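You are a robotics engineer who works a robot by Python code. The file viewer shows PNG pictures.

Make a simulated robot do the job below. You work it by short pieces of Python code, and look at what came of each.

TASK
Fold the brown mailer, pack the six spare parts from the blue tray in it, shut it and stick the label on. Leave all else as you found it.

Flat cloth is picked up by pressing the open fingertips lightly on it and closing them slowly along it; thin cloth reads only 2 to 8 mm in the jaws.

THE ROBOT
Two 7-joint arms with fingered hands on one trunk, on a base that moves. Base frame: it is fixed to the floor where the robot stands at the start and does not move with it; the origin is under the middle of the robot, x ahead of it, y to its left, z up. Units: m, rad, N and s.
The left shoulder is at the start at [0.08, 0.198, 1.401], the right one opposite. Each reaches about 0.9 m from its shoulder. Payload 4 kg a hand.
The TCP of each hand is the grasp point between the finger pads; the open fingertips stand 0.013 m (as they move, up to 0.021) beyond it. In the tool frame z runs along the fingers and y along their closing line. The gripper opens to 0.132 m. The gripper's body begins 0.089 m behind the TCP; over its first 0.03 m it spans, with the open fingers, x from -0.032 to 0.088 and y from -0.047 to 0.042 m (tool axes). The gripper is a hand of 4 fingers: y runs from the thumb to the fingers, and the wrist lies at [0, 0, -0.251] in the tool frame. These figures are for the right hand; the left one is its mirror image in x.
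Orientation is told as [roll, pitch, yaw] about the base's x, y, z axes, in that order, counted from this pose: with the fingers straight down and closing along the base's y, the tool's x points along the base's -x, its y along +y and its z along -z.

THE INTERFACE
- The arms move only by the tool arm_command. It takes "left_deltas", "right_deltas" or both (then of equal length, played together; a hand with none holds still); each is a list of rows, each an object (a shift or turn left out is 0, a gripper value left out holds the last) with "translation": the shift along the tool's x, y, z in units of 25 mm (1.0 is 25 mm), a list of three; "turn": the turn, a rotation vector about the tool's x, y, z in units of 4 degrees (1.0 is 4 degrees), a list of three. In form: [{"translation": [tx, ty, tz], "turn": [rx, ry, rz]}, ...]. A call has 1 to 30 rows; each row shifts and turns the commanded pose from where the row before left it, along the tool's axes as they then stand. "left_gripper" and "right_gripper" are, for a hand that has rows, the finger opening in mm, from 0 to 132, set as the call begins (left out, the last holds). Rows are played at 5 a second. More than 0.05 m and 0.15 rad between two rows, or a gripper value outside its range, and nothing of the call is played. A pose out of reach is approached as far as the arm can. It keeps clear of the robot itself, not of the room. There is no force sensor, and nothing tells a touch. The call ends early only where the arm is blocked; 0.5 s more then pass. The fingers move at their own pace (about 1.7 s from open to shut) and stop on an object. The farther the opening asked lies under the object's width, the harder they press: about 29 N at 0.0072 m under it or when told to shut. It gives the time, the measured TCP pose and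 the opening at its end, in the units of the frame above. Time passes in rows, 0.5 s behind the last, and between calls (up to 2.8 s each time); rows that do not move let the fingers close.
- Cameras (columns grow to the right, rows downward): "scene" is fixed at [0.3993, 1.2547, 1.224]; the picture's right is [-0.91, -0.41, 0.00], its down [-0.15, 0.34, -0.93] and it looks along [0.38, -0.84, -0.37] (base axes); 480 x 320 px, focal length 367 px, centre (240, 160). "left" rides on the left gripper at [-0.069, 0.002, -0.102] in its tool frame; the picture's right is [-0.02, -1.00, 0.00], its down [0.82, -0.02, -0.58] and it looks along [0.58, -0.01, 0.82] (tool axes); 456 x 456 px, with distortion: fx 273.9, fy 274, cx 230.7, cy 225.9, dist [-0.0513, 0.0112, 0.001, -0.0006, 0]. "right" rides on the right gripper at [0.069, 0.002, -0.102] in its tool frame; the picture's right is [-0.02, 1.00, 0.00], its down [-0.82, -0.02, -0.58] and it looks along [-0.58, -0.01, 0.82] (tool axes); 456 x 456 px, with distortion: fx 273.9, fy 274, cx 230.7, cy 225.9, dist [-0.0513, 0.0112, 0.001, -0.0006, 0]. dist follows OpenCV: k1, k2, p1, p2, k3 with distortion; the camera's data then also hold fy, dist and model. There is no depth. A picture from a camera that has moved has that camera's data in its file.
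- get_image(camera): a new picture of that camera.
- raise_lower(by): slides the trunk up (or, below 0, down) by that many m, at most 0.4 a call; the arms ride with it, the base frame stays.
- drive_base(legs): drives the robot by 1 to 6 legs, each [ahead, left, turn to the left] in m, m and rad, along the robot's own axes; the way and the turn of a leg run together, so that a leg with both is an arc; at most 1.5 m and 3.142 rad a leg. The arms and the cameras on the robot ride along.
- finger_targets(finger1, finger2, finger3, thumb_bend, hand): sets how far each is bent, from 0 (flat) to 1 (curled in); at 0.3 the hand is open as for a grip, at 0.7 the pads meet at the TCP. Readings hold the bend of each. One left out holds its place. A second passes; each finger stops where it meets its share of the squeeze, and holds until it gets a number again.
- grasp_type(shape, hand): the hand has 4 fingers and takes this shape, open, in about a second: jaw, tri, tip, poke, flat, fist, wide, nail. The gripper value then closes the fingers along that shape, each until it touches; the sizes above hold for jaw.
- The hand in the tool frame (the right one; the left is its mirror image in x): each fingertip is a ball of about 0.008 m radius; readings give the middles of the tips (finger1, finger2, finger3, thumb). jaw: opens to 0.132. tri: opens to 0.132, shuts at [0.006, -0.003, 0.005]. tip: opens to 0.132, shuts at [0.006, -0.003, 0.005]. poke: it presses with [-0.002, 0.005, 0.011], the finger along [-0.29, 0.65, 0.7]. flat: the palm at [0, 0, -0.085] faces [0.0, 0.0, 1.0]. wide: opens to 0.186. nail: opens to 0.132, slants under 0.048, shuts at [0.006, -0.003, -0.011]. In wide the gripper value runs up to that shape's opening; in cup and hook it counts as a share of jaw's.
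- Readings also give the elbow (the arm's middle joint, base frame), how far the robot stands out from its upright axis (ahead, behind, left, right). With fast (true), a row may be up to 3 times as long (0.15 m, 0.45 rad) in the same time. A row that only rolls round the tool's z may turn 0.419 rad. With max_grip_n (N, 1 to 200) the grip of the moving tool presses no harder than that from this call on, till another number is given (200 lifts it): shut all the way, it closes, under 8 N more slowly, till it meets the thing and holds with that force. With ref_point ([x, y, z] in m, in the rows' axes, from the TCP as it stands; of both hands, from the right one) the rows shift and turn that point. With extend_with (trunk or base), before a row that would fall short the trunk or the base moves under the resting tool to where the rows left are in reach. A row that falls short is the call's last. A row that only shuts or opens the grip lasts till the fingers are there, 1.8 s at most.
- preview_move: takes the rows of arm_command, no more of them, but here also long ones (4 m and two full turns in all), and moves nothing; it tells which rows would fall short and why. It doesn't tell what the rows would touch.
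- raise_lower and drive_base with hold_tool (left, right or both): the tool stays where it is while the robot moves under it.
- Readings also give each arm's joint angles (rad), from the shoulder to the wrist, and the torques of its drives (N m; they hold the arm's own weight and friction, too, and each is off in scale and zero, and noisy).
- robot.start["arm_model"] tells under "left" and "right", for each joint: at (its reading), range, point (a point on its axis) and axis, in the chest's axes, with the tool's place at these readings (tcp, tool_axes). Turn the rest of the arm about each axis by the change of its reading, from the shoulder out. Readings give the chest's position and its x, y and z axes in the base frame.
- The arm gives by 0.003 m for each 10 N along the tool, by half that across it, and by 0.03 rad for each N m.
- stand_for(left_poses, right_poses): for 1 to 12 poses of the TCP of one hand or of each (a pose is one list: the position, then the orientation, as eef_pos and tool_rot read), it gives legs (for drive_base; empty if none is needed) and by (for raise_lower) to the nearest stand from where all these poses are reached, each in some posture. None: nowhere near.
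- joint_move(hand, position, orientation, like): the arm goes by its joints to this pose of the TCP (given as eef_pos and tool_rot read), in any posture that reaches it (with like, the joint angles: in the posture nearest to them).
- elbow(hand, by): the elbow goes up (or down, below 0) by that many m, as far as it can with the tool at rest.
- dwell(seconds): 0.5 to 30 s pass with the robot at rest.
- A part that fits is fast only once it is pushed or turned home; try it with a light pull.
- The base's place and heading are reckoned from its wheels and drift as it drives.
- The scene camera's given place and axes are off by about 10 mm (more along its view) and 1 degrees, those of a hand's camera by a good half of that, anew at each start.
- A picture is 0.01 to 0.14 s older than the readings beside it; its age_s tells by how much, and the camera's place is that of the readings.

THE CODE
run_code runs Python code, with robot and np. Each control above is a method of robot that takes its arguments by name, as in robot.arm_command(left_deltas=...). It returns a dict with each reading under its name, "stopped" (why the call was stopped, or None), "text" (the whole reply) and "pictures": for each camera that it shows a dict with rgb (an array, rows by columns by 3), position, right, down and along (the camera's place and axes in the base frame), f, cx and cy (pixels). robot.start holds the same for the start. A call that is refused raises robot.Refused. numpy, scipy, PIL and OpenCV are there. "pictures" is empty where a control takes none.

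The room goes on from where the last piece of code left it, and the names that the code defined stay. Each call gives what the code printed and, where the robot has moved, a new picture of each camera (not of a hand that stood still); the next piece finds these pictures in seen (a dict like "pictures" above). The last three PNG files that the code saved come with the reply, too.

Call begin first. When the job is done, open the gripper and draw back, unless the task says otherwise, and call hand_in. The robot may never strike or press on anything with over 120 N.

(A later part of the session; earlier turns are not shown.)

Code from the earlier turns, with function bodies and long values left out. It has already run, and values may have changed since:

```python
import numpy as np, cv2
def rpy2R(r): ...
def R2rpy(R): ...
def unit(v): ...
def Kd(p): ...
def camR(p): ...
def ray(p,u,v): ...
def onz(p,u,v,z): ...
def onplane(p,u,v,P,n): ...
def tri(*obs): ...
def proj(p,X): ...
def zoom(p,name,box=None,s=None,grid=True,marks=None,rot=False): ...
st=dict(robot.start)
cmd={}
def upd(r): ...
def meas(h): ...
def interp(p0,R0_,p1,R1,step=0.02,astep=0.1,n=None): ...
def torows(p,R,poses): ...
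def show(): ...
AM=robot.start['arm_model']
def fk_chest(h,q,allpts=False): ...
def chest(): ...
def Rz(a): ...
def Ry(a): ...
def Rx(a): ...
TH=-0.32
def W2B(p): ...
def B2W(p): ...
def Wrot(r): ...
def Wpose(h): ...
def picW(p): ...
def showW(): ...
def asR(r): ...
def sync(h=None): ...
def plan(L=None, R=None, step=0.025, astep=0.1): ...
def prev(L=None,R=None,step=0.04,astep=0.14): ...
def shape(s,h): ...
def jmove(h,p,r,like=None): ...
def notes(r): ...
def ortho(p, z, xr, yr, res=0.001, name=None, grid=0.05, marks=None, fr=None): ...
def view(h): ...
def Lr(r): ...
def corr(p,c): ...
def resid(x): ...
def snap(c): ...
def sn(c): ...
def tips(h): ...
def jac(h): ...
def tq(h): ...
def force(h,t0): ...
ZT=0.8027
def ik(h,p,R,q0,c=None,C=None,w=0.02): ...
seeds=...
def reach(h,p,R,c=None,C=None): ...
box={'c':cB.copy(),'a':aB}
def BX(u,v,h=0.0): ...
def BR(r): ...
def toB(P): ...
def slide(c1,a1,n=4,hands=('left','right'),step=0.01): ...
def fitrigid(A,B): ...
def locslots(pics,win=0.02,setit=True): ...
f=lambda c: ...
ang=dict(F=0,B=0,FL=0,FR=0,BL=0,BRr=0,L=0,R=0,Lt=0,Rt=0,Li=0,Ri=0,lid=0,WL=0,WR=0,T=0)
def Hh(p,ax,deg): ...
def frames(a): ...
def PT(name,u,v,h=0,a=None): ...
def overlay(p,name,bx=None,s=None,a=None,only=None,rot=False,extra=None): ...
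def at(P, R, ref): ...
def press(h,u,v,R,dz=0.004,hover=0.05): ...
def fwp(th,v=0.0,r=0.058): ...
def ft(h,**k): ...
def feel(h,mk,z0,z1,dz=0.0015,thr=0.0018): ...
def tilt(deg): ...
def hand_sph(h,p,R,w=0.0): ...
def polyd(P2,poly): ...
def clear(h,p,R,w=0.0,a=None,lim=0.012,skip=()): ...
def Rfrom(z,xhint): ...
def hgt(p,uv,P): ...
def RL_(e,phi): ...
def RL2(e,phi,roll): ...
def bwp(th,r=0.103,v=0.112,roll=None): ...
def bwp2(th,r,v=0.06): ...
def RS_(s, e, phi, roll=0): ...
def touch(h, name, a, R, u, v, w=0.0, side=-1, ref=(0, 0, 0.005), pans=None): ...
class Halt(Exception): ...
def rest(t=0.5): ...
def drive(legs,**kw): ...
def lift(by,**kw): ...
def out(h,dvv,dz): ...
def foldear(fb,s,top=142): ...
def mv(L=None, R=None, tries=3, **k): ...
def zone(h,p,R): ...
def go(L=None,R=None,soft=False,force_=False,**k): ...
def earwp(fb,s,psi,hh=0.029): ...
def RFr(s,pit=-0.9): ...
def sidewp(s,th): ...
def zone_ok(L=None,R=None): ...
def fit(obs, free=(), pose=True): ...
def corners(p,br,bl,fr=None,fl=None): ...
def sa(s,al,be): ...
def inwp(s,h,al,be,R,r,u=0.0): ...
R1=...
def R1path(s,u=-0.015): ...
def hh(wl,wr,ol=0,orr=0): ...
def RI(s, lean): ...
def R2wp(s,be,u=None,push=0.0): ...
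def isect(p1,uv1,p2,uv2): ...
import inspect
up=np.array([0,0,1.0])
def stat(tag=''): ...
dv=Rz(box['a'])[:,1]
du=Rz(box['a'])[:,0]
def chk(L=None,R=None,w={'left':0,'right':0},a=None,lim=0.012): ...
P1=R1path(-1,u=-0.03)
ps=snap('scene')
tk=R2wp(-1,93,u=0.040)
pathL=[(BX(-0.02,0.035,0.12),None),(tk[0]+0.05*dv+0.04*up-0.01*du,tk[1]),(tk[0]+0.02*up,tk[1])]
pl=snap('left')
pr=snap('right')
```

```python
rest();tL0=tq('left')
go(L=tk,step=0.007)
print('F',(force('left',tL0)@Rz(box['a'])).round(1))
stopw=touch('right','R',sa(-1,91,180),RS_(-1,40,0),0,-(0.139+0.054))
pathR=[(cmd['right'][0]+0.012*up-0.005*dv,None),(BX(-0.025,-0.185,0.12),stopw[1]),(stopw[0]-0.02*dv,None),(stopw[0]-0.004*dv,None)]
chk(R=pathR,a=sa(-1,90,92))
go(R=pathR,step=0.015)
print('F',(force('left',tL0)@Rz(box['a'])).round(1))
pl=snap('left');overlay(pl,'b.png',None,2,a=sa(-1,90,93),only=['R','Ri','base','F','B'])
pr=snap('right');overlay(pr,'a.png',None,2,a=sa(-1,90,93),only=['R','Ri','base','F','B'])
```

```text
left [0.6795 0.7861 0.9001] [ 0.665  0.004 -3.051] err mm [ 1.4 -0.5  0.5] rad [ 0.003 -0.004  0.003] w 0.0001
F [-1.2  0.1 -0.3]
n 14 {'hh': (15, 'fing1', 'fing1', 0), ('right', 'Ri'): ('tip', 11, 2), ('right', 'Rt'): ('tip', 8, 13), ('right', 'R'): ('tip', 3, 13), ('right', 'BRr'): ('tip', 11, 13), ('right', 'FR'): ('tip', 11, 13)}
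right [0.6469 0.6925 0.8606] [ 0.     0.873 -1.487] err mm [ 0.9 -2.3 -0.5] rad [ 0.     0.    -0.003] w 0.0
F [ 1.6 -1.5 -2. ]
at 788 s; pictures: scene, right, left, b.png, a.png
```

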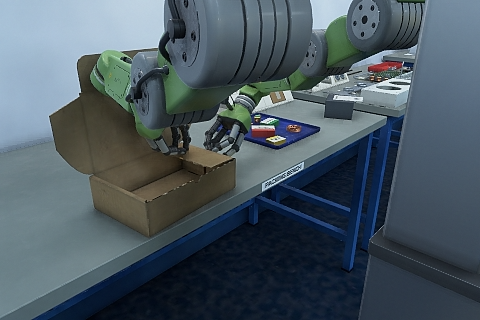

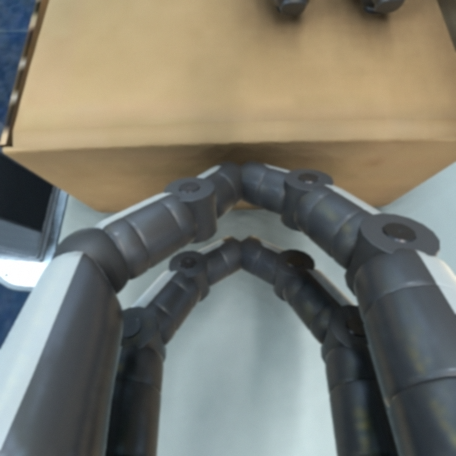

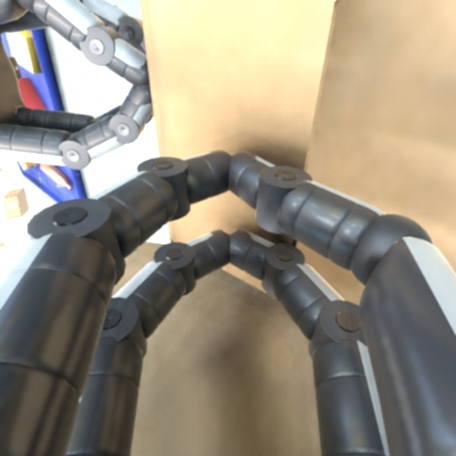

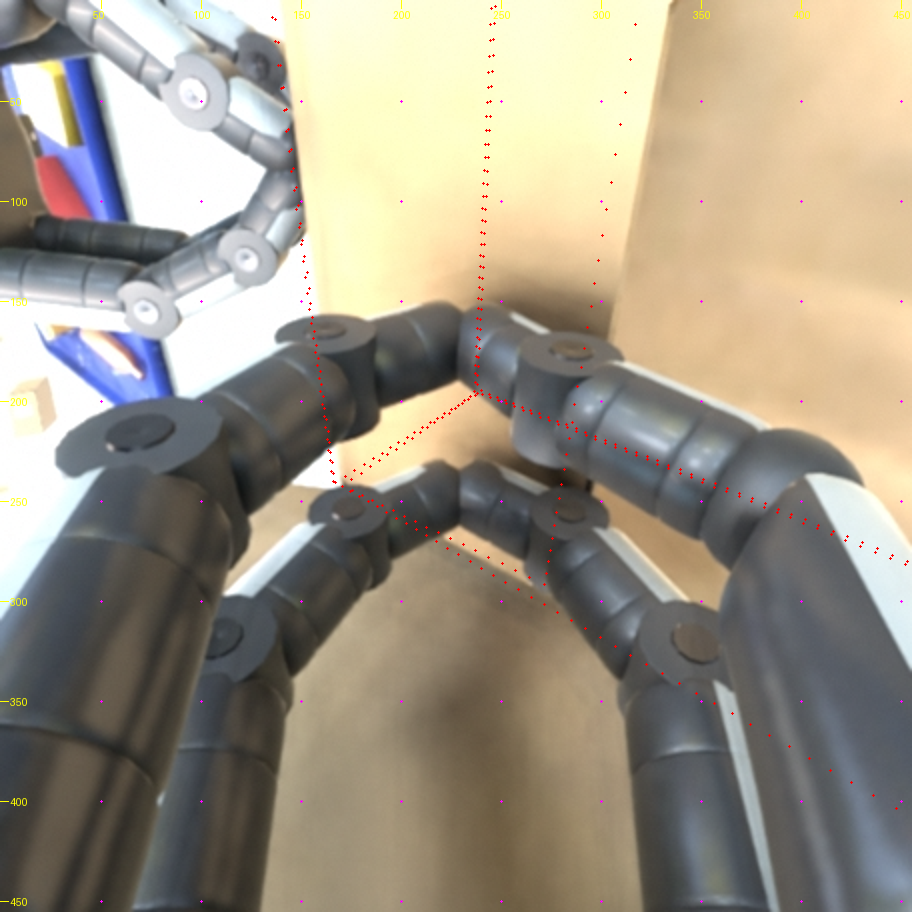

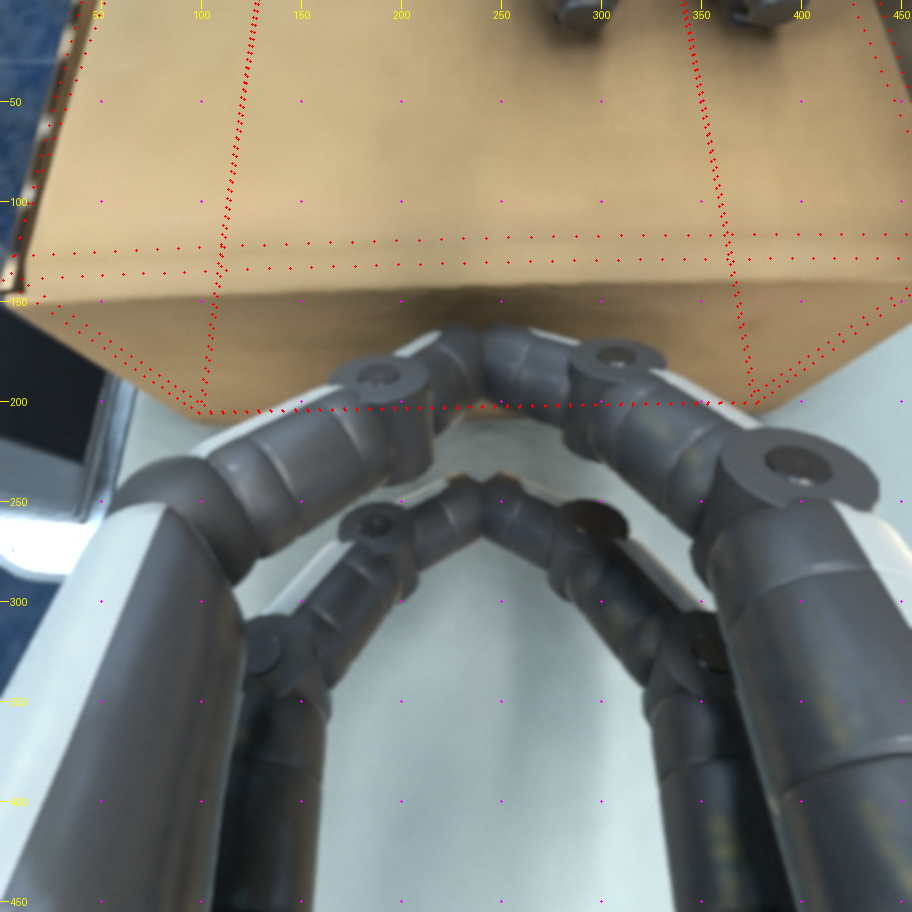

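```python
go(R=(stopw[0]-0.001*dv,None),quiet=True,step=0.003)
def R2b(s,be):
    h='right' if s>0 else 'left';lean=np.interp(be,[90,140,180],[38,42,49]);r=np.interp(be,[90,120,150,180],[0.052,0.056,0.061,0.0605]);u=np.interp(be,[100,150],[0.04,0.006])
    return inwp(s,h,91,be,RI(s,lean),r,u)
def stat2(tag=''):
    a=toB(tips('left'));b=toB(tips('right'));ia=np.argsort(a[:,1])[:2];ib=np.argsort(-b[:,1])[:2]
    print(tag,'L tips',a[ia].mean(0).round(4),'R tips',b[ib].mean(0).round(4),'gap',round(a[ia,1].mean()-b[ib,1].mean(),4),'FL',(force('left',tL0)@Rz(box['a'])).round(0),'errL',((Wpose('left')[0]-cmd['left'][0])@Rz(box['a'])*1000).round(1),'errR',((Wpose('right')[0]-cmd['right'][0])@Rz(box['a'])*1000).round(1))
for be in (105,120,135,148,158,165):
    w=R2b(-1,be);print(clear('left',*w,a=sa(-1,91,be),lim=0.006))
    go(L=w,quiet=True,step=0.008);stat2(be)
pl=snap('left');zoom(pl,'b.png',None,2)
```

```text
{'Ri': ('tip', 0)}
105 L tips [ 0.0366 -0.0802  0.0792] R tips [ 0.0003 -0.1508  0.0679] gap 0.0706 FL [ 0. -1. -3.] errL [ 0.1  0.6 -1.7] errR [ 0.8 -2.6  0. ]
{'Ri': ('tip', 0)}
120 L tips [ 0.0285 -0.0814  0.0665] R tips [ 0.0003 -0.1508  0.068 ] gap 0.0694 FL [-1. -0. -2.] errL [2.2 0.9 2.1] errR [ 0.8 -2.6  0.1]
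{'Ri': ('tip', 0)}
135 L tips [ 0.016  -0.0852  0.048 ] R tips [ 0.0003 -0.1508  0.068 ] gap 0.0657 FL [-3.  1. -1.] errL [-0.   2.4 -0.6] errR [ 0.8 -2.6  0.1]
{'Ri': ('tip', 0)}
148 L tips [ 0.0078 -0.0927  0.0359] R tips [ 1.00e-04 -1.51e-01  6.80e-02] gap 0.0583 FL [-2.  1. -2.] errL [ 0.6  1.9 -1.2] errR [ 0.7 -2.8  0.1]
{'Ri': ('tip', 0)}
158 L tips [ 0.0057 -0.1005  0.03  ] R tips [ 0.0007 -0.1513  0.0683] gap 0.0508 FL [-0. -2. -3.] errL [-0.2  1.9 -0.4] errR [ 0.7 -3.   0.2]
{'Ri': ('tip', 0)}
165 L tips [ 0.0064 -0.1061  0.0253] R tips [ 0.0009 -0.1513  0.0682] gap 0.0452 FL [-2. -3. -2.] errL [ 0.5  2.5 -1.6] errR [ 0.9 -2.9  0.1]
at 794 s; pictures: scene, left, b.png
```

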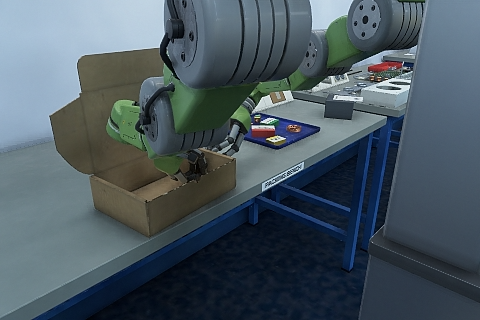

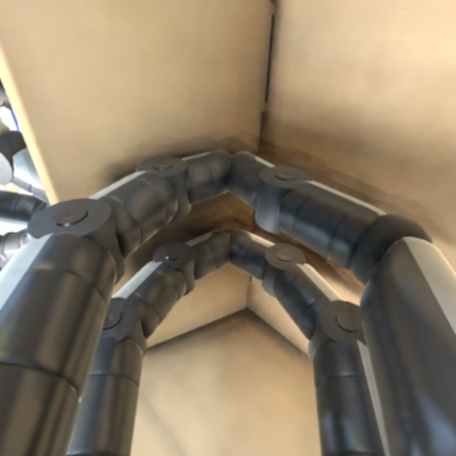

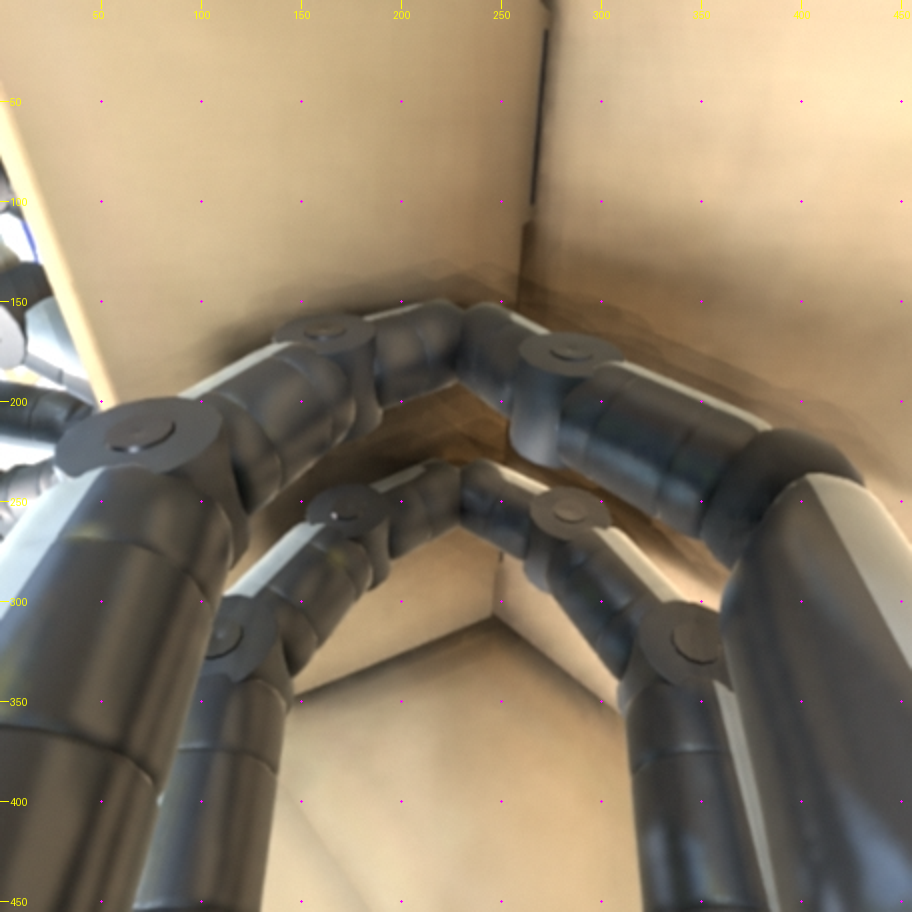

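```python
pL0=cmd['left'][0].copy();pR0=cmd['right'][0].copy();RL_=RI(-1,49)
for i in range(1,11):
    dz=np.interp(i,[0,2,3,7],[0,-0.0035,-0.0035,-0.001])
    go(L=(pL0-(0.004*min(i,6)+0.002*max(i-6,0))*dv+dz*up,RL_),R=(pR0+0.0012*i*dv-0.0003*i*up,None),quiet=True,step=0.003);stat2(i)
    if np.linalg.norm(force('left',tL0))>33: break
pl=snap('left');zoom(pl,'b.png',None,2)
```

```text
1 L tips [ 0.0061 -0.1072  0.0259] R tips [ 0.0011 -0.1524  0.0696] gap 0.0452 FL [ 1. -9. -5.] errL [0.3 4.5 0.9] errR [ 1.1 -5.3  1.8]
2 L tips [ 0.0071 -0.1086  0.0247] R tips [ 0.0028 -0.1521  0.0687] gap 0.0435 FL [  2. -17.  -9.] errL [1.  6.6 2.2] errR [ 2.8 -6.2  1.2]
3 L tips [ 0.007  -0.1104  0.0254] R tips [ 0.0036 -0.1535  0.0689] gap 0.0431 FL [  1. -24. -11.] errL [0.9 8.2 2.1] errR [ 3.6 -8.8  1.7]
4 L tips [ 0.0068 -0.1117  0.025 ] R tips [ 0.0037 -0.1539  0.069 ] gap 0.0422 FL [  0. -27. -11.] errL [ 1.2 10.   1.7] errR [  3.7 -10.4   2.1]
5 L tips [ 0.0065 -0.1143  0.0253] R tips [ 0.0038 -0.1538  0.0689] gap 0.0396 FL [  3. -31. -13.] errL [ 0.8 10.5  1.9] errR [  3.8 -11.5   2.3]
at 798 s; pictures: scene, right, left, b.png
```

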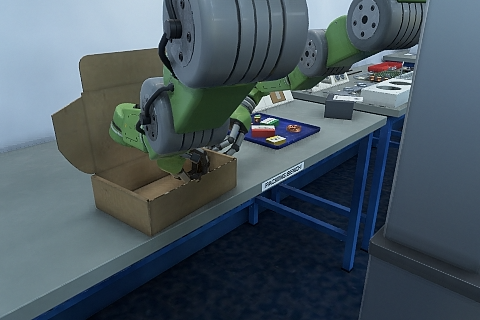

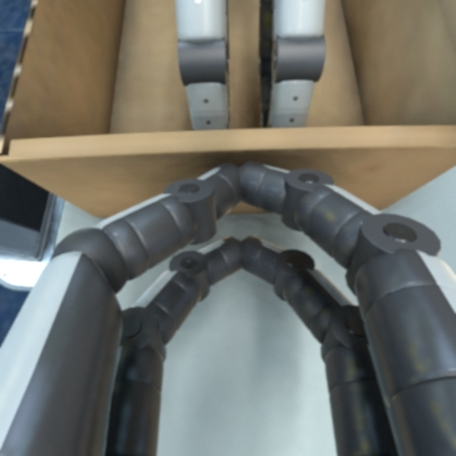

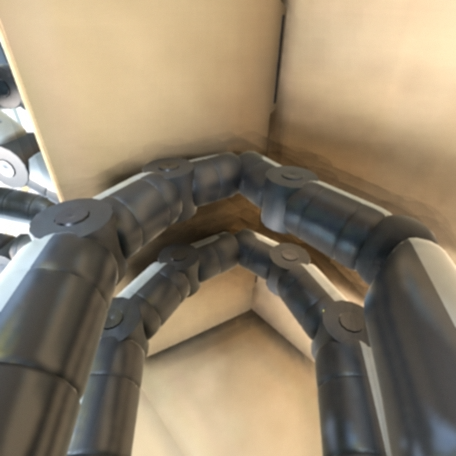

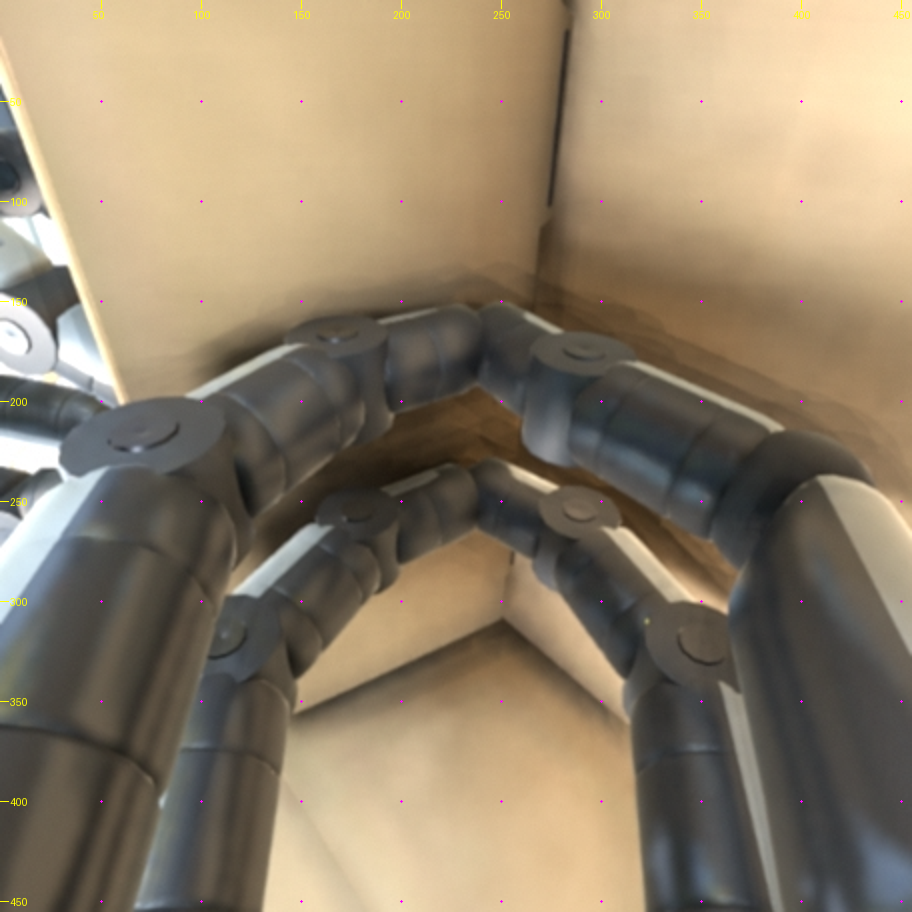

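```python
pL1=cmd['left'][0].copy();pR1=cmd['right'][0].copy()
for i,(a_,z_) in enumerate([(0,0.002),(0.001,0.004),(0.003,0.005),(0.005,0.005),(0.007,0.005),(0.009,0.005),(0.011,0.005)]):
    go(L=(pL1-a_*dv+z_*up,None),R=(pR1+0.3*a_*dv,None),quiet=True,step=0.003);stat2(i)
    if np.linalg.norm(force('left',tL0))>38: break
pl=snap('left');zoom(pl,'b.png',None,2)
```

```text
0 L tips [ 0.0074 -0.1158  0.0268] R tips [ 0.0039 -0.1537  0.0688] gap 0.0379 FL [ -1. -25.  -7.] errL [1.8 9.  1.4] errR [  3.9 -11.4   2.2]
1 L tips [ 0.0058 -0.1178  0.0265] R tips [ 0.0034 -0.1531  0.0689] gap 0.0354 FL [  1. -24.  -6.] errL [ 0.4  8.5 -1. ] errR [  3.4 -11.1   2.3]
2 L tips [ 0.0066 -0.1188  0.0275] R tips [ 0.0016 -0.1541  0.0692] gap 0.0353 FL [ -1. -25.  -3.] errL [ 1.   9.3 -0.7] errR [  1.7 -12.6   2.6]
3 L tips [ 0.0063 -0.1214  0.0279] R tips [ 0.0011 -0.1537  0.0696] gap 0.0323 FL [  1. -27.  -4.] errL [ 0.7  8.6 -0.3] errR [  1.1 -12.9   3. ]
4 L tips [ 0.0047 -0.1227  0.0273] R tips [ 0.003  -0.1511  0.0695] gap 0.0283 FL [ -0. -26.  -2.] errL [-1.   9.3 -0.9] errR [  3.  -10.8   2.9]
5 L tips [ 0.0068 -0.1224  0.0267] R tips [ 0.003  -0.1521  0.0698] gap 0.0297 FL [ -1. -30.  -2.] errL [ 0.9 11.  -1.3] errR [  3.3 -11.9   2.7]
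6 L tips [ 0.0071 -0.1236  0.0255] R tips [ 0.0012 -0.1536  0.0696] gap 0.0301 FL [ -1. -32.  -4.] errL [ 1.1 11.2 -1.5] errR [  1.6 -13.7   3.4]
at 803 s; pictures: scene, left, b.png
```

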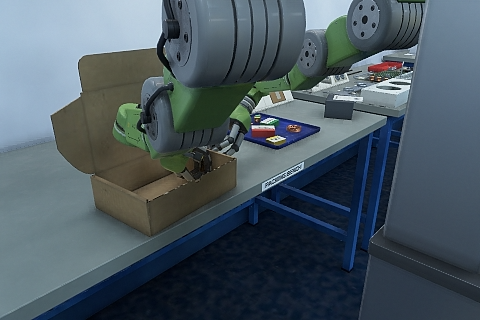

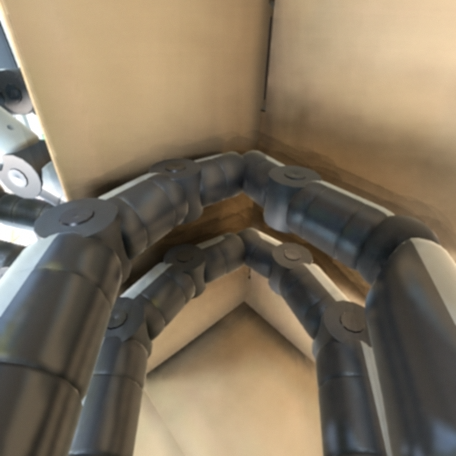

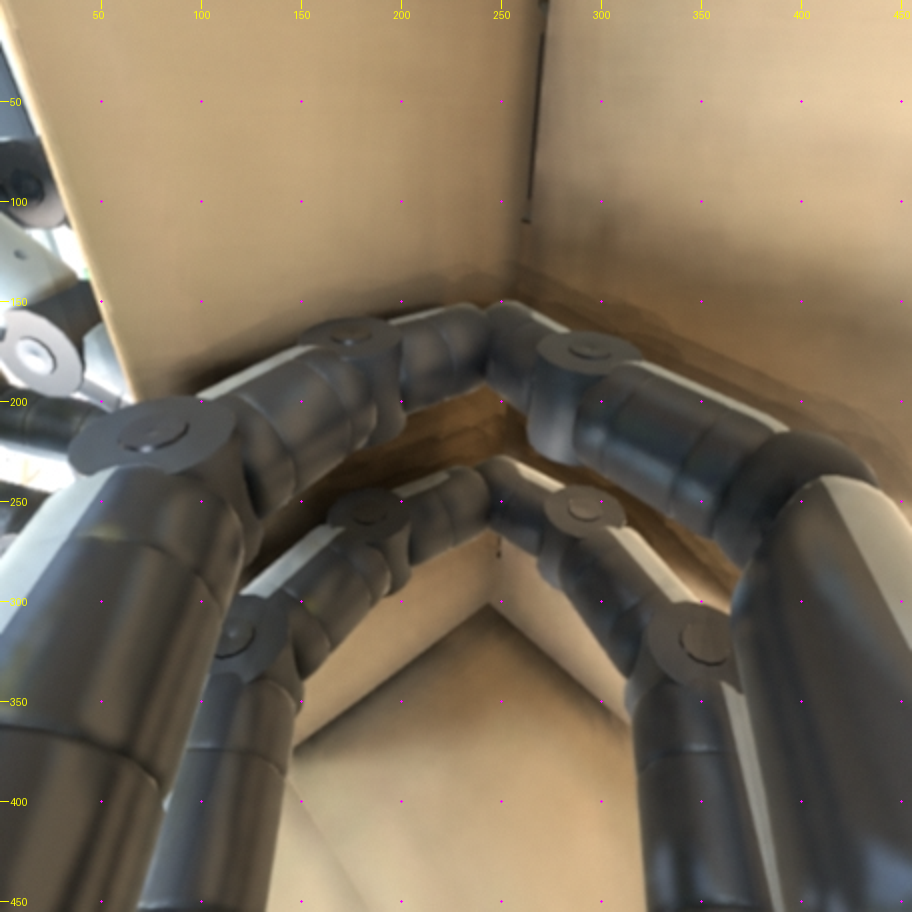

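```python
pLa=cmd['left'][0].copy();pRa=cmd['right'][0].copy()
for i in range(1,4):
    go(L=(pLa+0.004*i*dv-0.001*i*up,None),R=(pRa-0.0036*i*dv+0.001*i*up,None),quiet=True,step=0.003);stat2(i)
go(L=(pLa+0.026*dv,None),R=(pRa-0.018*dv+0.003*up,None),quiet=True,step=0.003);stat2('off')
rest(1.0)
pl=snap('left');zoom(pl,'b.png',None,2)
```

```text
1 L tips [ 0.0075 -0.1233  0.0259] R tips [ 0.0014 -0.1531  0.0694] gap 0.0298 FL [  1. -26.  -6.] errL [ 1.5  7.5 -0.1] errR [  1.9 -10.1   2.9]
2 L tips [ 0.0069 -0.1216  0.0261] R tips [ 0.0012 -0.153   0.0689] gap 0.0314 FL [ -1. -12.  -3.] errL [0.9 5.9 0.2] errR [ 1.6 -6.4  1. ]
3 L tips [ 0.0069 -0.12    0.0238] R tips [ 0.0009 -0.1521  0.0677] gap 0.0321 FL [ 0. -4. -2.] errL [ 0.5  3.7 -0.4] errR [ 1.2 -2.  -1.2]
off L tips [ 0.0089 -0.1103  0.0269] R tips [ 0.001  -0.1601  0.0685] gap 0.0498 FL [-1.  1. -1.] errL [ 2.5 -0.5 -0.3] errR [ 1.4 -2.8 -0.4]
at 807 s; pictures: scene, right, left, b.png
```

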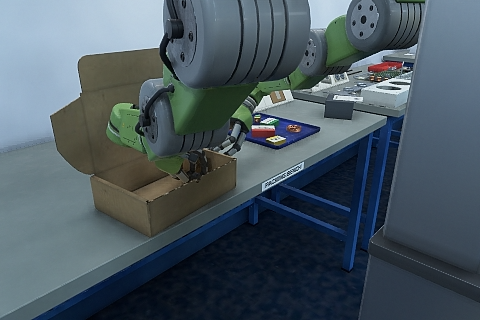

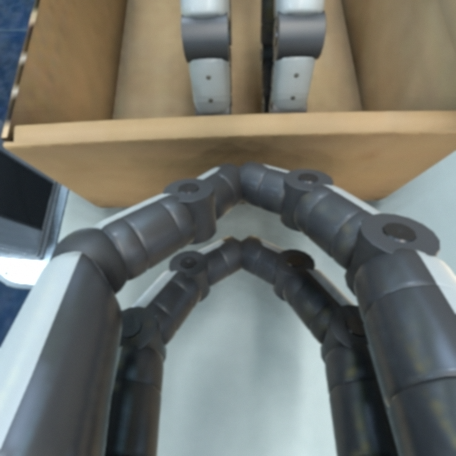

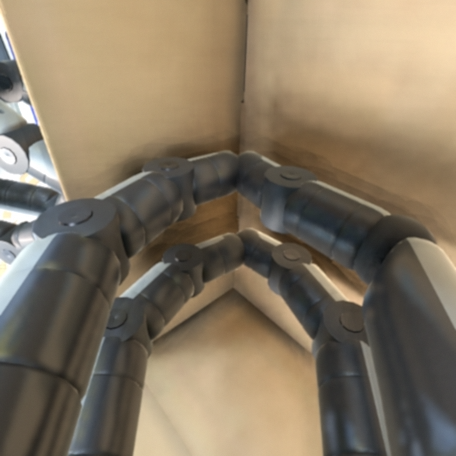

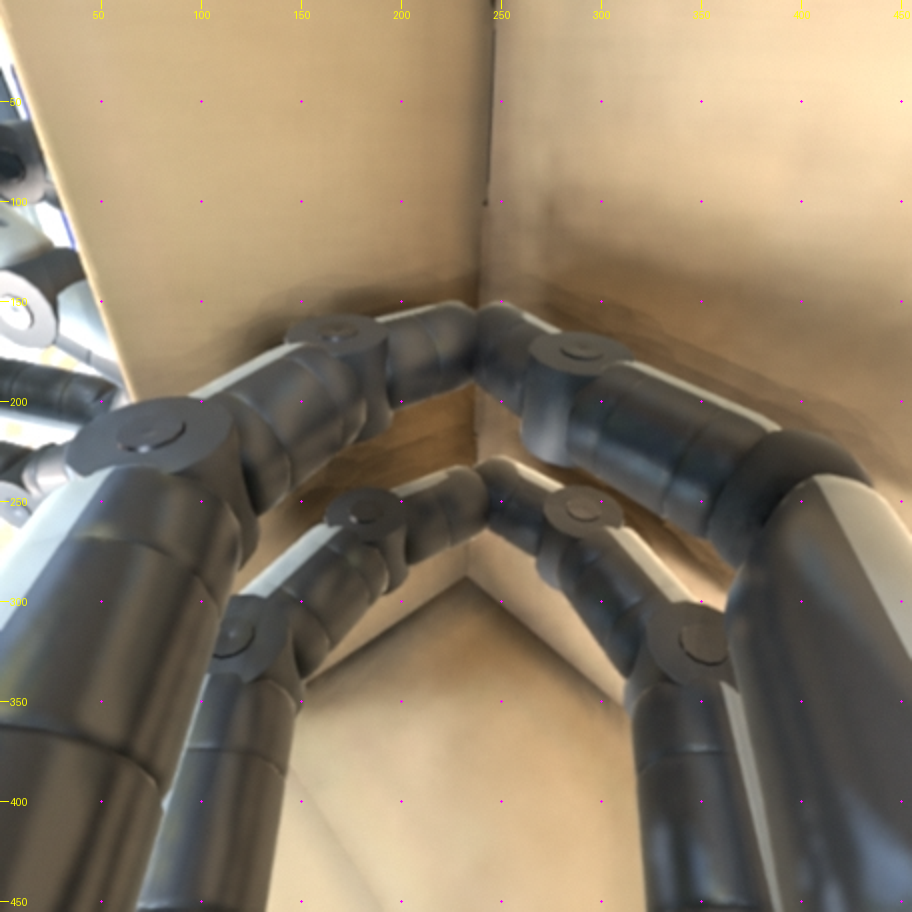

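```python
ang.update(R=89.5,Rt=90,Ri=90,FR=90,BRr=90,B=89,F=89)
go(L=(cmd['left'][0]+0.03*dv+0.02*up,None),R=(cmd['right'][0]-0.03*dv+0.03*up,None),quiet=True,step=0.012)
go(L=[(BX(-0.01,-0.05,0.13),None),(BX(-0.035,0.0,0.17),BR(Lr([0,0,0])))],R=[(BX(-0.02,-0.25,0.16),None),(BX(-0.03,-0.33,0.2),BR([0,0,-0.5]))])
go(L=(None,None),R=(None,None),lg=132,rg=132,quiet=True);rest(1.0)
pl=snap('left');overlay(pl,'b.png',None,2)
pr=snap('right');zoom(pr,'a.png',None,2)
showW()
```

```text
left [0.5977 0.8576 0.9734] [ 0.000e+00  3.000e-03 -3.053e+00] err mm [ 0.9  0.5 -0.9] rad [ 0.    -0.003  0.001] w 0.0001
right [0.632  0.5261 1.0037] [ 0.002 -0.002 -0.41 ] err mm [ 1.6 -2.8 -0.6] rad [ 0.001 -0.003  0.003] w 0.0
left [0.5994 0.8573 0.9742] [ 0.000e+00  3.000e-03 -3.053e+00] w 0.1316 q [-0.525, -0.363, 1.4, 0.819, 0.871, -2.347, -0.093]
right [0.6317 0.5256 1.0038] [ 0.002  0.002 -0.411] w 0.1306 q [0.354, -0.288, 1.307, 0.96, 1.072, -2.608, -0.436]
base [0.166 0.864] 0.012 chest z 1.3867 t 814.9
at 815 s; pictures: scene, right, left, b.png, a.png
```

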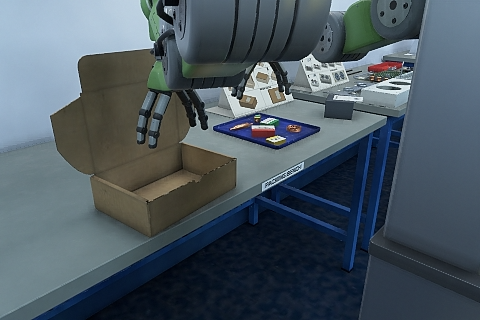

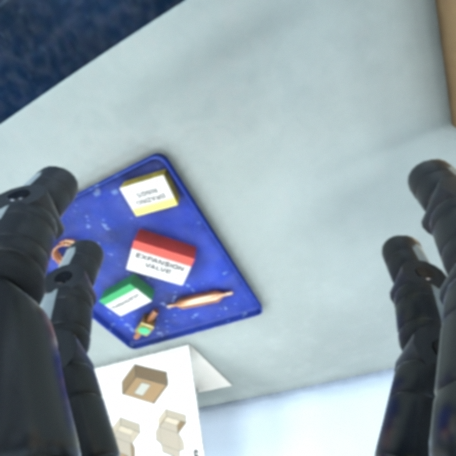

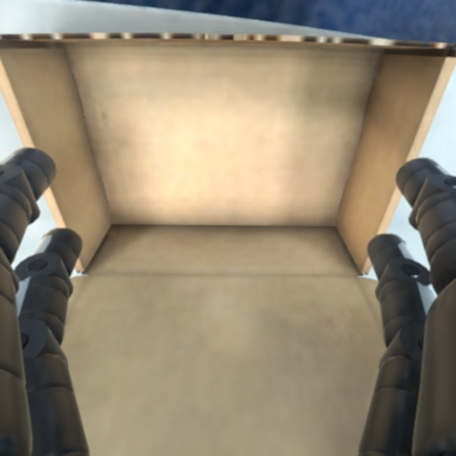

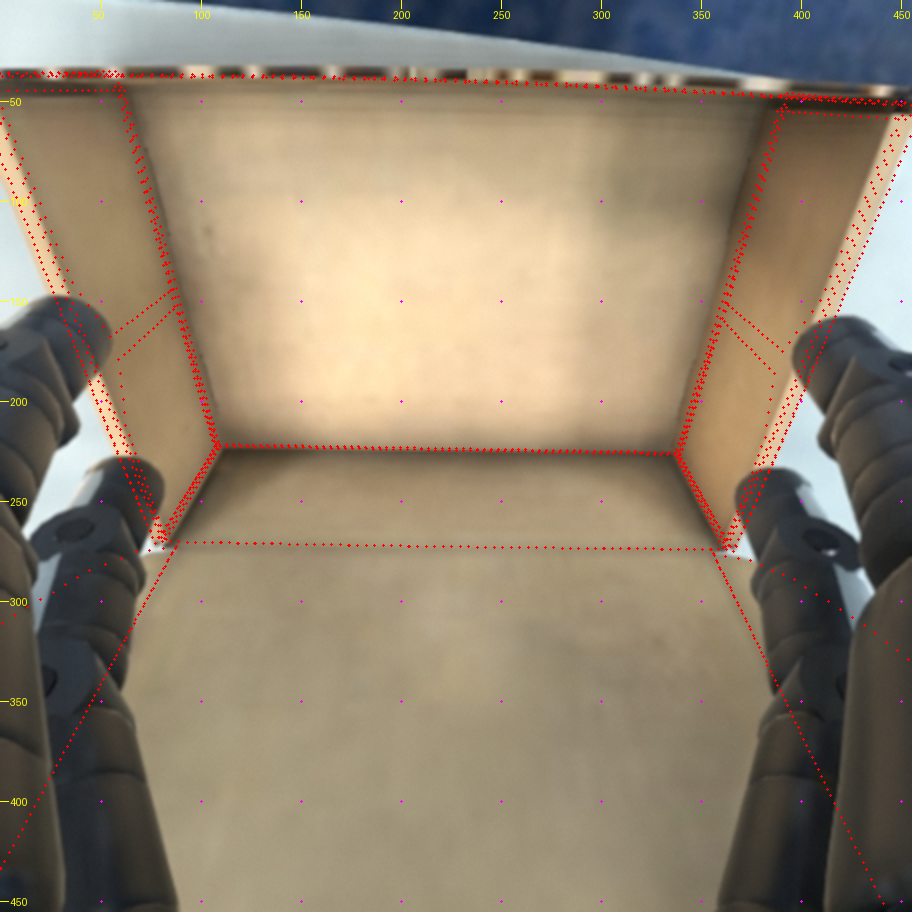

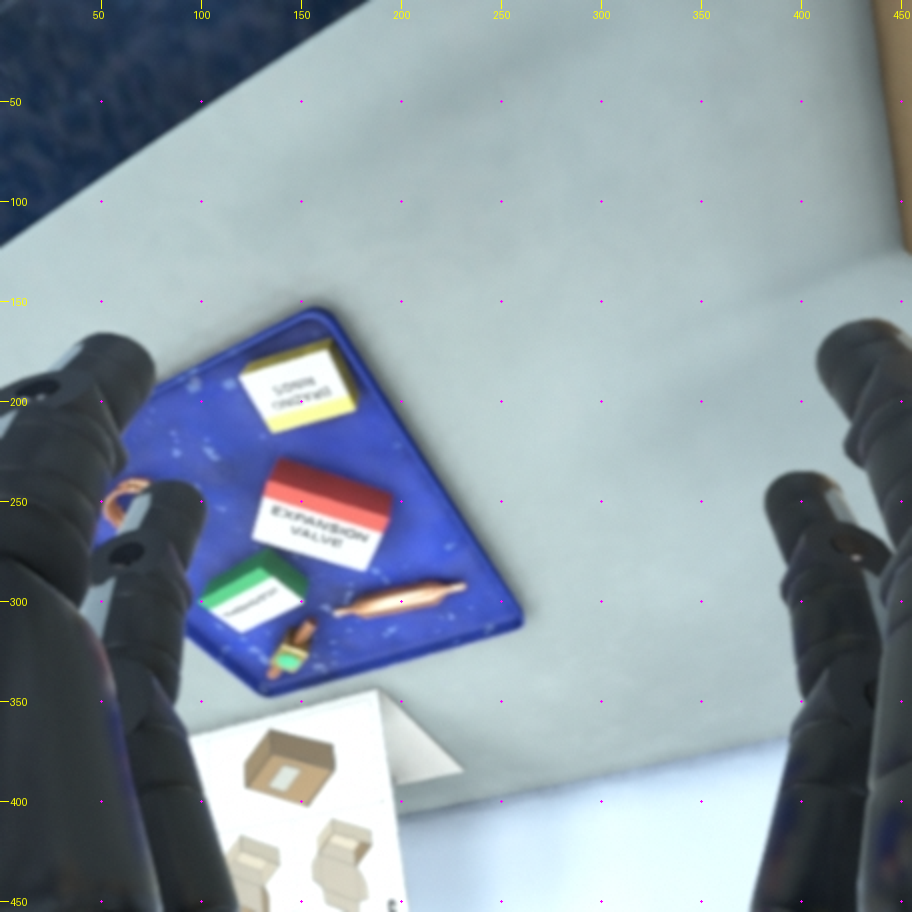

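```python
print(st['stands out'],st['trunk travel left (down, up)'])
obs=[(pl,(111,224),'base',(0.0925,-0.1325)),(pl,(337,227),'base',(0.0925,0.1325)),(pl,(66,44),'base',(-0.092,-0.1325)),(pl,(382,54),'base',(-0.092,0.1325))]
fit(obs[:2])
for nm,uv in dict(trayNL=(158,153),trayFL=(261,312),trayFR=(132,348)).items(): print(nm,onz(pr,*uv,ZT+0.012).round(3))
for nm,uv,hh_ in [('yellow',(148,195),0.025),('red',(160,263),0.04),('green',(127,300),0.03),('drier',(200,299),0.012),('sight',(145,328),0.02),('coil',(62,252),0.01)]: print(nm,onz(pr,*uv,ZT+hh_).round(3))
print([ (AM['right']['range'][i]) for i in range(7)])
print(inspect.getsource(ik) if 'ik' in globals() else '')
```

```text
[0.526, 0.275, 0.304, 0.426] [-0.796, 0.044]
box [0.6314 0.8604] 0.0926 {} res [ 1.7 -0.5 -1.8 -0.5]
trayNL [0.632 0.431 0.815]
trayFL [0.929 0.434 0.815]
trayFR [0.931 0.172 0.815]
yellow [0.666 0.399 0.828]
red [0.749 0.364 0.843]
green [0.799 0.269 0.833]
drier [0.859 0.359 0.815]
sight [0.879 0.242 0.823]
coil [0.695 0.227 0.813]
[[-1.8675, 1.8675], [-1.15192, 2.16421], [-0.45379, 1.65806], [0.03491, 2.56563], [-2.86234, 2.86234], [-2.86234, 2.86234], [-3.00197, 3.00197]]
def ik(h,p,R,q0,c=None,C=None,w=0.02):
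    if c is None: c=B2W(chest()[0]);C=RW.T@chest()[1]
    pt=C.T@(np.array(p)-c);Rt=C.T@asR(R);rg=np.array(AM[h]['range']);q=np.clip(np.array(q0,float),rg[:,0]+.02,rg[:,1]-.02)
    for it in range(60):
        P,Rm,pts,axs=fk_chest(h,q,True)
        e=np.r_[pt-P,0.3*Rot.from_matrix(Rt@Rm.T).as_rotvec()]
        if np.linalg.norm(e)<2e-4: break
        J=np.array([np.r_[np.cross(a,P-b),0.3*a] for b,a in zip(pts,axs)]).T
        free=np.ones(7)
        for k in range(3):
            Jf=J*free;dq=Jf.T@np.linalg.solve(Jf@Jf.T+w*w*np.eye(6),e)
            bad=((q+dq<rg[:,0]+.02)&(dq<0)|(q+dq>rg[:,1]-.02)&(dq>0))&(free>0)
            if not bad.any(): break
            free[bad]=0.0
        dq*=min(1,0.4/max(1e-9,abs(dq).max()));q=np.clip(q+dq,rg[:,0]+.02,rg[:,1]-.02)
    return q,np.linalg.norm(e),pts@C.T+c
at 815 s; pictures: none, as the robot has not moved
```

```python
print(B2W(chest()[0]),seeds)
tg={'yellow':(0.666,0.399),'red':(0.749,0.364),'green':(0.799,0.269),'drier':(0.859,0.359),'sight':(0.879,0.242),'coil':(0.695,0.227),'bxL':(0.66,0.94),'bxR':(0.60,0.78)}
for bxy in [(0.24,0.68),(0.28,0.68)]:
  for cz in (1.38,1.28,1.18):
    c=np.array([bxy[0],bxy[1],cz]);C=np.eye(3);s=''
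    for n,(x,y) in tg.items():
        o=[]
        for z in (0.82,0.97):
            q,e,pts=reach('right',(x,y,z),rpy2R([0,0,0]),c,C);o.append('%d'%(e*1000))
        s+=' %s %s q6 %.1f el %.2f|'%(n,'/'.join(o),q[5],pts[3][2])
    print(bxy,cz,s)
```

```text
[0.16708077 0.85896292 1.3867    ] {'left': [[0.2, -0.3, 1.3, 0.9, 1.1, -2.5, -0.5], [0.2, 0.3, 0.6, 0.6, 0.5, -1.5, 0], [0.2, -0.3, 1.3, 0.9, -1.1, 2.5, 0.5], [0.2, 0.3, 0.6, 0.6, 2.2, 1.5, 0], [0.6, -0.6, 0.8, 1.5, -2, -1, 0], [0.6, 0, 0.8, 1, 0, 1, 1]], 'right': [[0.2, -0.3, 1.3, 0.9, 1.1, -2.5, -0.5], [0.2, 0.3, 0.6, 0.6, 0.5, -1.5, 0], [0.2, -0.3, 1.3, 0.9, -1.1, 2.5, 0.5], [0.2, 0.3, 0.6, 0.6, 2.2, 1.5, 0], [0.6, -0.6, 0.8, 1.5, -2, -1, 0], [0.6, 0, 0.8, 1, 0, 1, 1]]}
(0.24, 0.68) 1.38  yellow 0/0 q6 -2.6 el 1.13| red 0/0 q6 -2.5 el 1.14| green 0/0 q6 -2.4 el 1.17| drier 0/0 q6 -2.3 el 1.19| sight 30/0 q6 -2.0 el 1.24| coil 0/0 q6 -2.6 el 1.14| bxL 2/0 q6 -2.1 el 1.22| bxR 0/0 q6 -2.6 el 1.14|
(0.24, 0.68) 1.28  yellow 0/67 q6 -2.6 el 1.04| red 0/0 q6 -2.8 el 1.12| green 0/0 q6 -2.7 el 1.12| drier 0/0 q6 -2.6 el 1.14| sight 0/0 q6 -2.4 el 1.17| coil 0/0 q6 -2.8 el 1.11| bxL 0/0 q6 -2.4 el 1.16| bxR 0/0 q6 -2.8 el 1.11|
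(0.24, 0.68) 1.18  yellow 0/136 q6 -2.6 el 0.94| red 0/85 q6 -2.6 el 1.12| green 0/0 q6 -2.8 el 1.11| drier 0/0 q6 -2.7 el 1.12| sight 0/0 q6 -2.6 el 1.14| coil 0/79 q6 -2.6 el 1.11| bxL 0/0 q6 -2.7 el 1.13| bxR 0/121 q6 -2.6 el 0.98|
(0.28, 0.68) 1.38  yellow 0/0 q6 -2.6 el 1.13| red 0/0 q6 -2.6 el 1.14| green 0/0 q6 -2.5 el 1.15| drier 0/0 q6 -2.4 el 1.17| sight 2/0 q6 -2.2 el 1.20| coil 0/0 q6 -2.6 el 1.13| bxL 0/0 q6 -2.1 el 1.21| bxR 0/0 q6 -2.5 el 1.15|
(0.28, 0.68) 1.28  yellow 0/70 q6 -2.6 el 1.03| red 0/0 q6 -2.8 el 1.11| green 0/0 q6 -2.8 el 1.11| drier 0/0 q6 -2.7 el 1.12| sight 0/0 q6 -2.5 el 1.14| coil 0/0 q6 -2.8 el 1.11| bxL 0/0 q6 -2.5 el 1.15| bxR 0/61 q6 -2.6 el 1.05|
(0.28, 0.68) 1.18  yellow 0/137 q6 -2.6 el 0.93| red 0/123 q6 -2.6 el 0.98| green 0/82 q6 -2.6 el 1.02| drier 0/0 q6 -2.8 el 1.11| sight 0/0 q6 -2.7 el 1.13| coil 0/108 q6 -2.6 el 1.11| bxL 0/0 q6 -2.7 el 1.12| bxR 0/131 q6 -2.6 el 0.95|
at 815 s; pictures: none, as the robot has not moved
```

```python
pathL=[((0.57,1.0,1.02),None),((0.55,1.18,1.03),RS_(1,50,0)),((0.545,1.28,1.03),RS_(1,20,0))]
chk(L=pathL,w={'left':0.132,'right':0.132});ok=prev(L=pathL) and zone_ok(L=pathL)
if ok:
    go(L=pathL,step=0.03,astep=0.12)
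    go(R=((0.60,0.52,1.03),[0,0,0]))
    b=st['robot x, y, heading'];bw=B2W([b[0],b[1],0]);hd=b[2]-TH
    d=Rz(-hd)@(np.array([0.24,0.68,0])-bw)
    drive([[float(d[0]),float(d[1]),float(-hd)]]);showW()
    pr=snap('right');zoom(pr,'a.png',None,2)
```

```text
n 40 {'hh': (181, 'fing0', 'tip', 0)}
left hand would fall short: row 9, 10, 11, 12, 13, 14, 16, 18, 19, 20, 21 (row 9: the arm would meet the robot's body; short by 0.014 m and 0.122 rad; no clear posture reaches the last pose from here; it does with the base -0.141 m ahead and 0.141 to the left; it does with the tool turned by [0.332, -0.209, 0.349] rad about the base axes; with extend_with the robot looks for a place from which the rows are in reach)
at 815 s; pictures: scene
```

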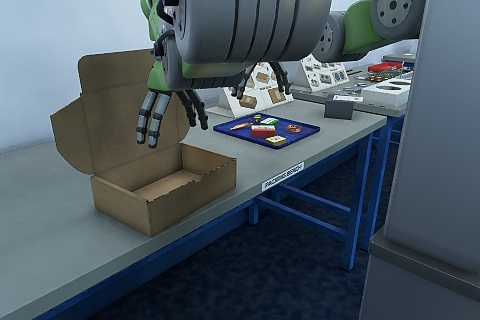

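```python
for pathL in ([((0.61,1.0,0.96),None),((0.61,1.15,0.96),RS_(1,50,0)),((0.56,1.28,0.98),RS_(1,25,0))],
              [((0.61,1.0,0.96),None),((0.61,1.15,0.94),RS_(1,50,0)),((0.60,1.26,0.96),RS_(1,30,0))]):
    chk(L=pathL,w={'left':0.132,'right':0.132});ok=prev(L=pathL) and zone_ok(L=pathL)
    if ok: break
print(ok)
```

```text
n 42 {'hh': (182, 'fing0', 'tip', 0)}
left hand would fall short: row 20, 21 (row 20: joint 4, 6 at its end (1 is at the shoulder); short by 0.005 m and 0.017 rad; no clear posture reaches the last pose from here; it does with the base 0.0 m ahead and 0.2 to the left; it does with the tool turned by [0.262, -0.052, 0.0] rad about the base axes; with extend_with the robot looks for a place from which the rows are in reach)
n 40 {'hh': (182, 'fing0', 'tip', 0)}
every row is in reach
True
at 815 s; pictures: scene
```

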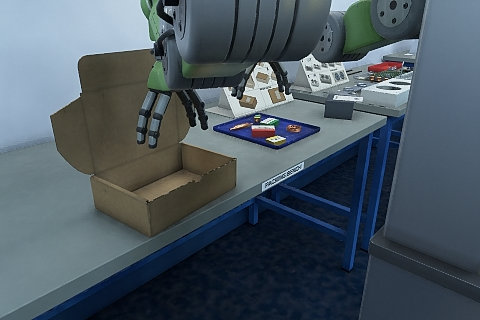

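```python
go(L=pathL,step=0.03,astep=0.12)
go(R=((0.62,0.52,1.02),[0,0,0]))
def driveto(x,y,hd_=0.0):
    b=st['robot x, y, heading'];bw=B2W([b[0],b[1],0]);hd=b[2]-TH
    d=Rz(-hd)@(np.array([x,y,0])-bw);return drive([[float(d[0]),float(d[1]),float(hd_-hd)]])
driveto(0.166,0.68);showW()
p,Rm=cmd['left'];w=(p+[-0.06,0.03,0],Rm)
if prev(L=w) and zone_ok(L=w):
    go(L=w)
    driveto(0.24,0.68);showW()
pr=snap('right');zoom(pr,'a.png',None,2)
```

```text
left [0.6023 1.2633 0.9607] [ 0.007 -1.044 -1.487] err mm [2.3 3.3 0.7] rad [ 0.003 -0.003 -0.003] w 0.1316
right [0.6218 0.5177 1.0203] [-0.002  0.    -0.004] err mm [ 1.8 -2.3  0.3] rad [-0.002  0.    -0.004] w 0.1306
left [0.6069 1.076  0.9604] [ 0.007 -1.046 -1.498] w 0.1316 q [0.885, 0.506, 0.782, 0.017, 2.025, -2.838, 0.562]
right [0.6164 0.3297 1.0189] [-0.002  0.    -0.015] w 0.1306 q [0.382, -0.328, 1.477, 0.89, 1.211, -2.77, -0.731]
base [0.163 0.682] -0.006 chest z 1.3617 t 825.8
left hand would fall short: row 1, 2 (row 1: joint 4, 6 at its end (1 is at the shoulder); short by 0.031 m and 0.0 rad; the last pose is in reach with the trunk moved by 0.05 m; with extend_with the robot looks for a place from which the rows are in reach)
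at 826 s; pictures: scene, right, left, a.png
```

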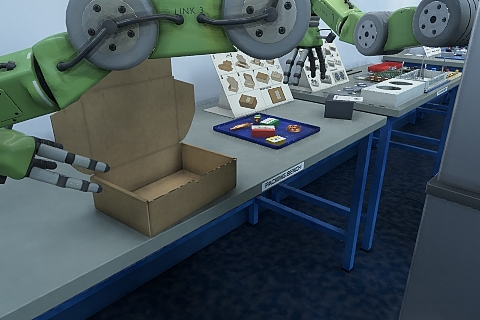

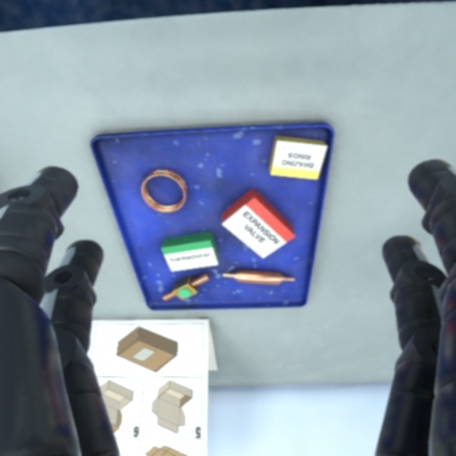

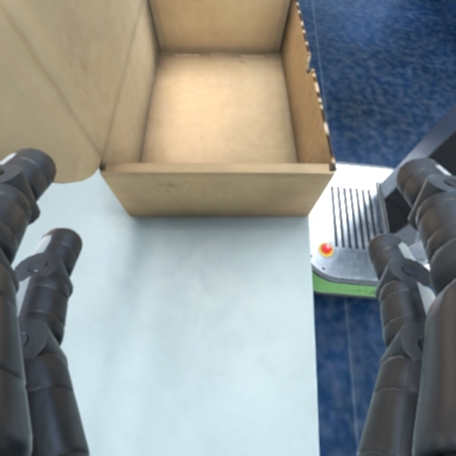

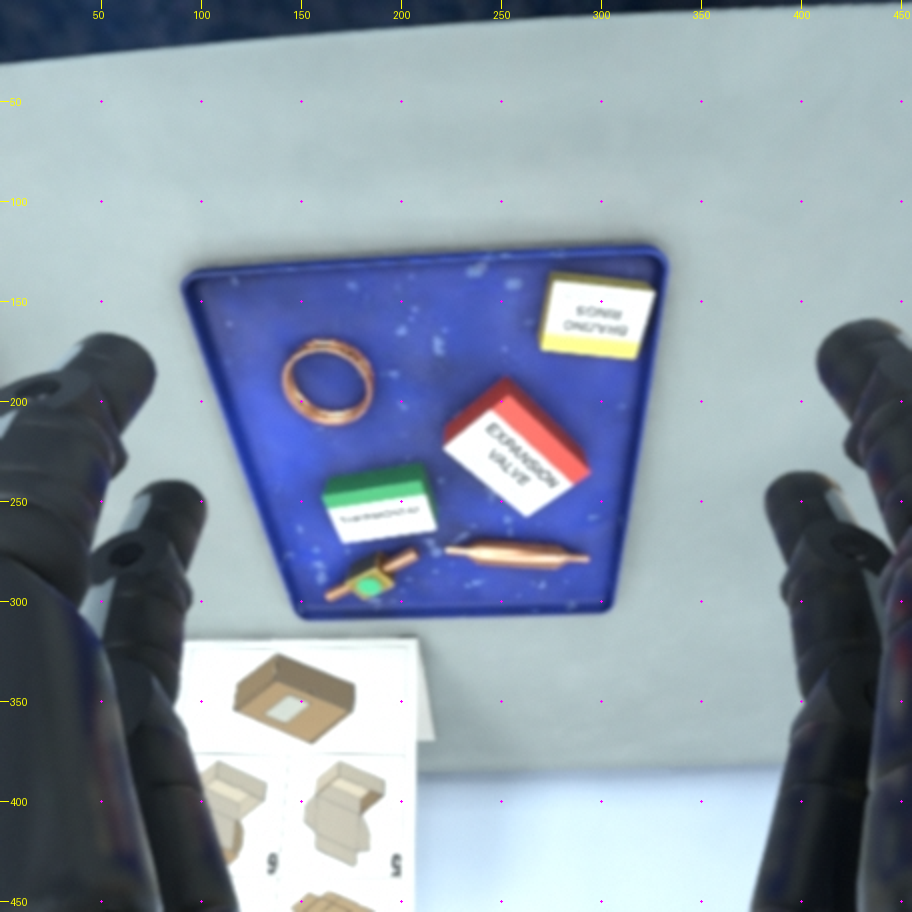

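```python
T1=pr
for w in [((0.54,1.12,0.94),RS_(1,45,0)),((0.55,1.12,0.93),RS_(1,40,-15)),((0.55,1.14,0.93),RS_(1,55,0))]:
    ok=prev(L=w) and zone_ok(L=w)
    if ok: break
if ok:
    go(L=w);driveto(0.24,0.68);showW()
    T2=snap('right');zoom(T2,'a.png',None,2)
```

```text
every row is in reach
left [0.5388 1.119  0.9401] [-1.000e-03 -7.870e-01 -1.477e+00] err mm [-1.2 -1.   0.1] rad [-0.002  0.001  0.   ] w 0.1316
left [0.6142 1.1185 0.9386] [-0.002 -0.785 -1.469] w 0.1316 q [0.988, 0.18, 1.112, 0.182, 1.843, -2.878, 0.534]
right [0.6956 0.332  1.0187] [ 0.     0.001 -0.007] w 0.1306 q [0.382, -0.326, 1.475, 0.888, 1.211, -2.77, -0.731]
base [0.238 0.675] 0.006 chest z 1.3628 t 829.8
at 830 s; pictures: scene, right, left, a.png
```

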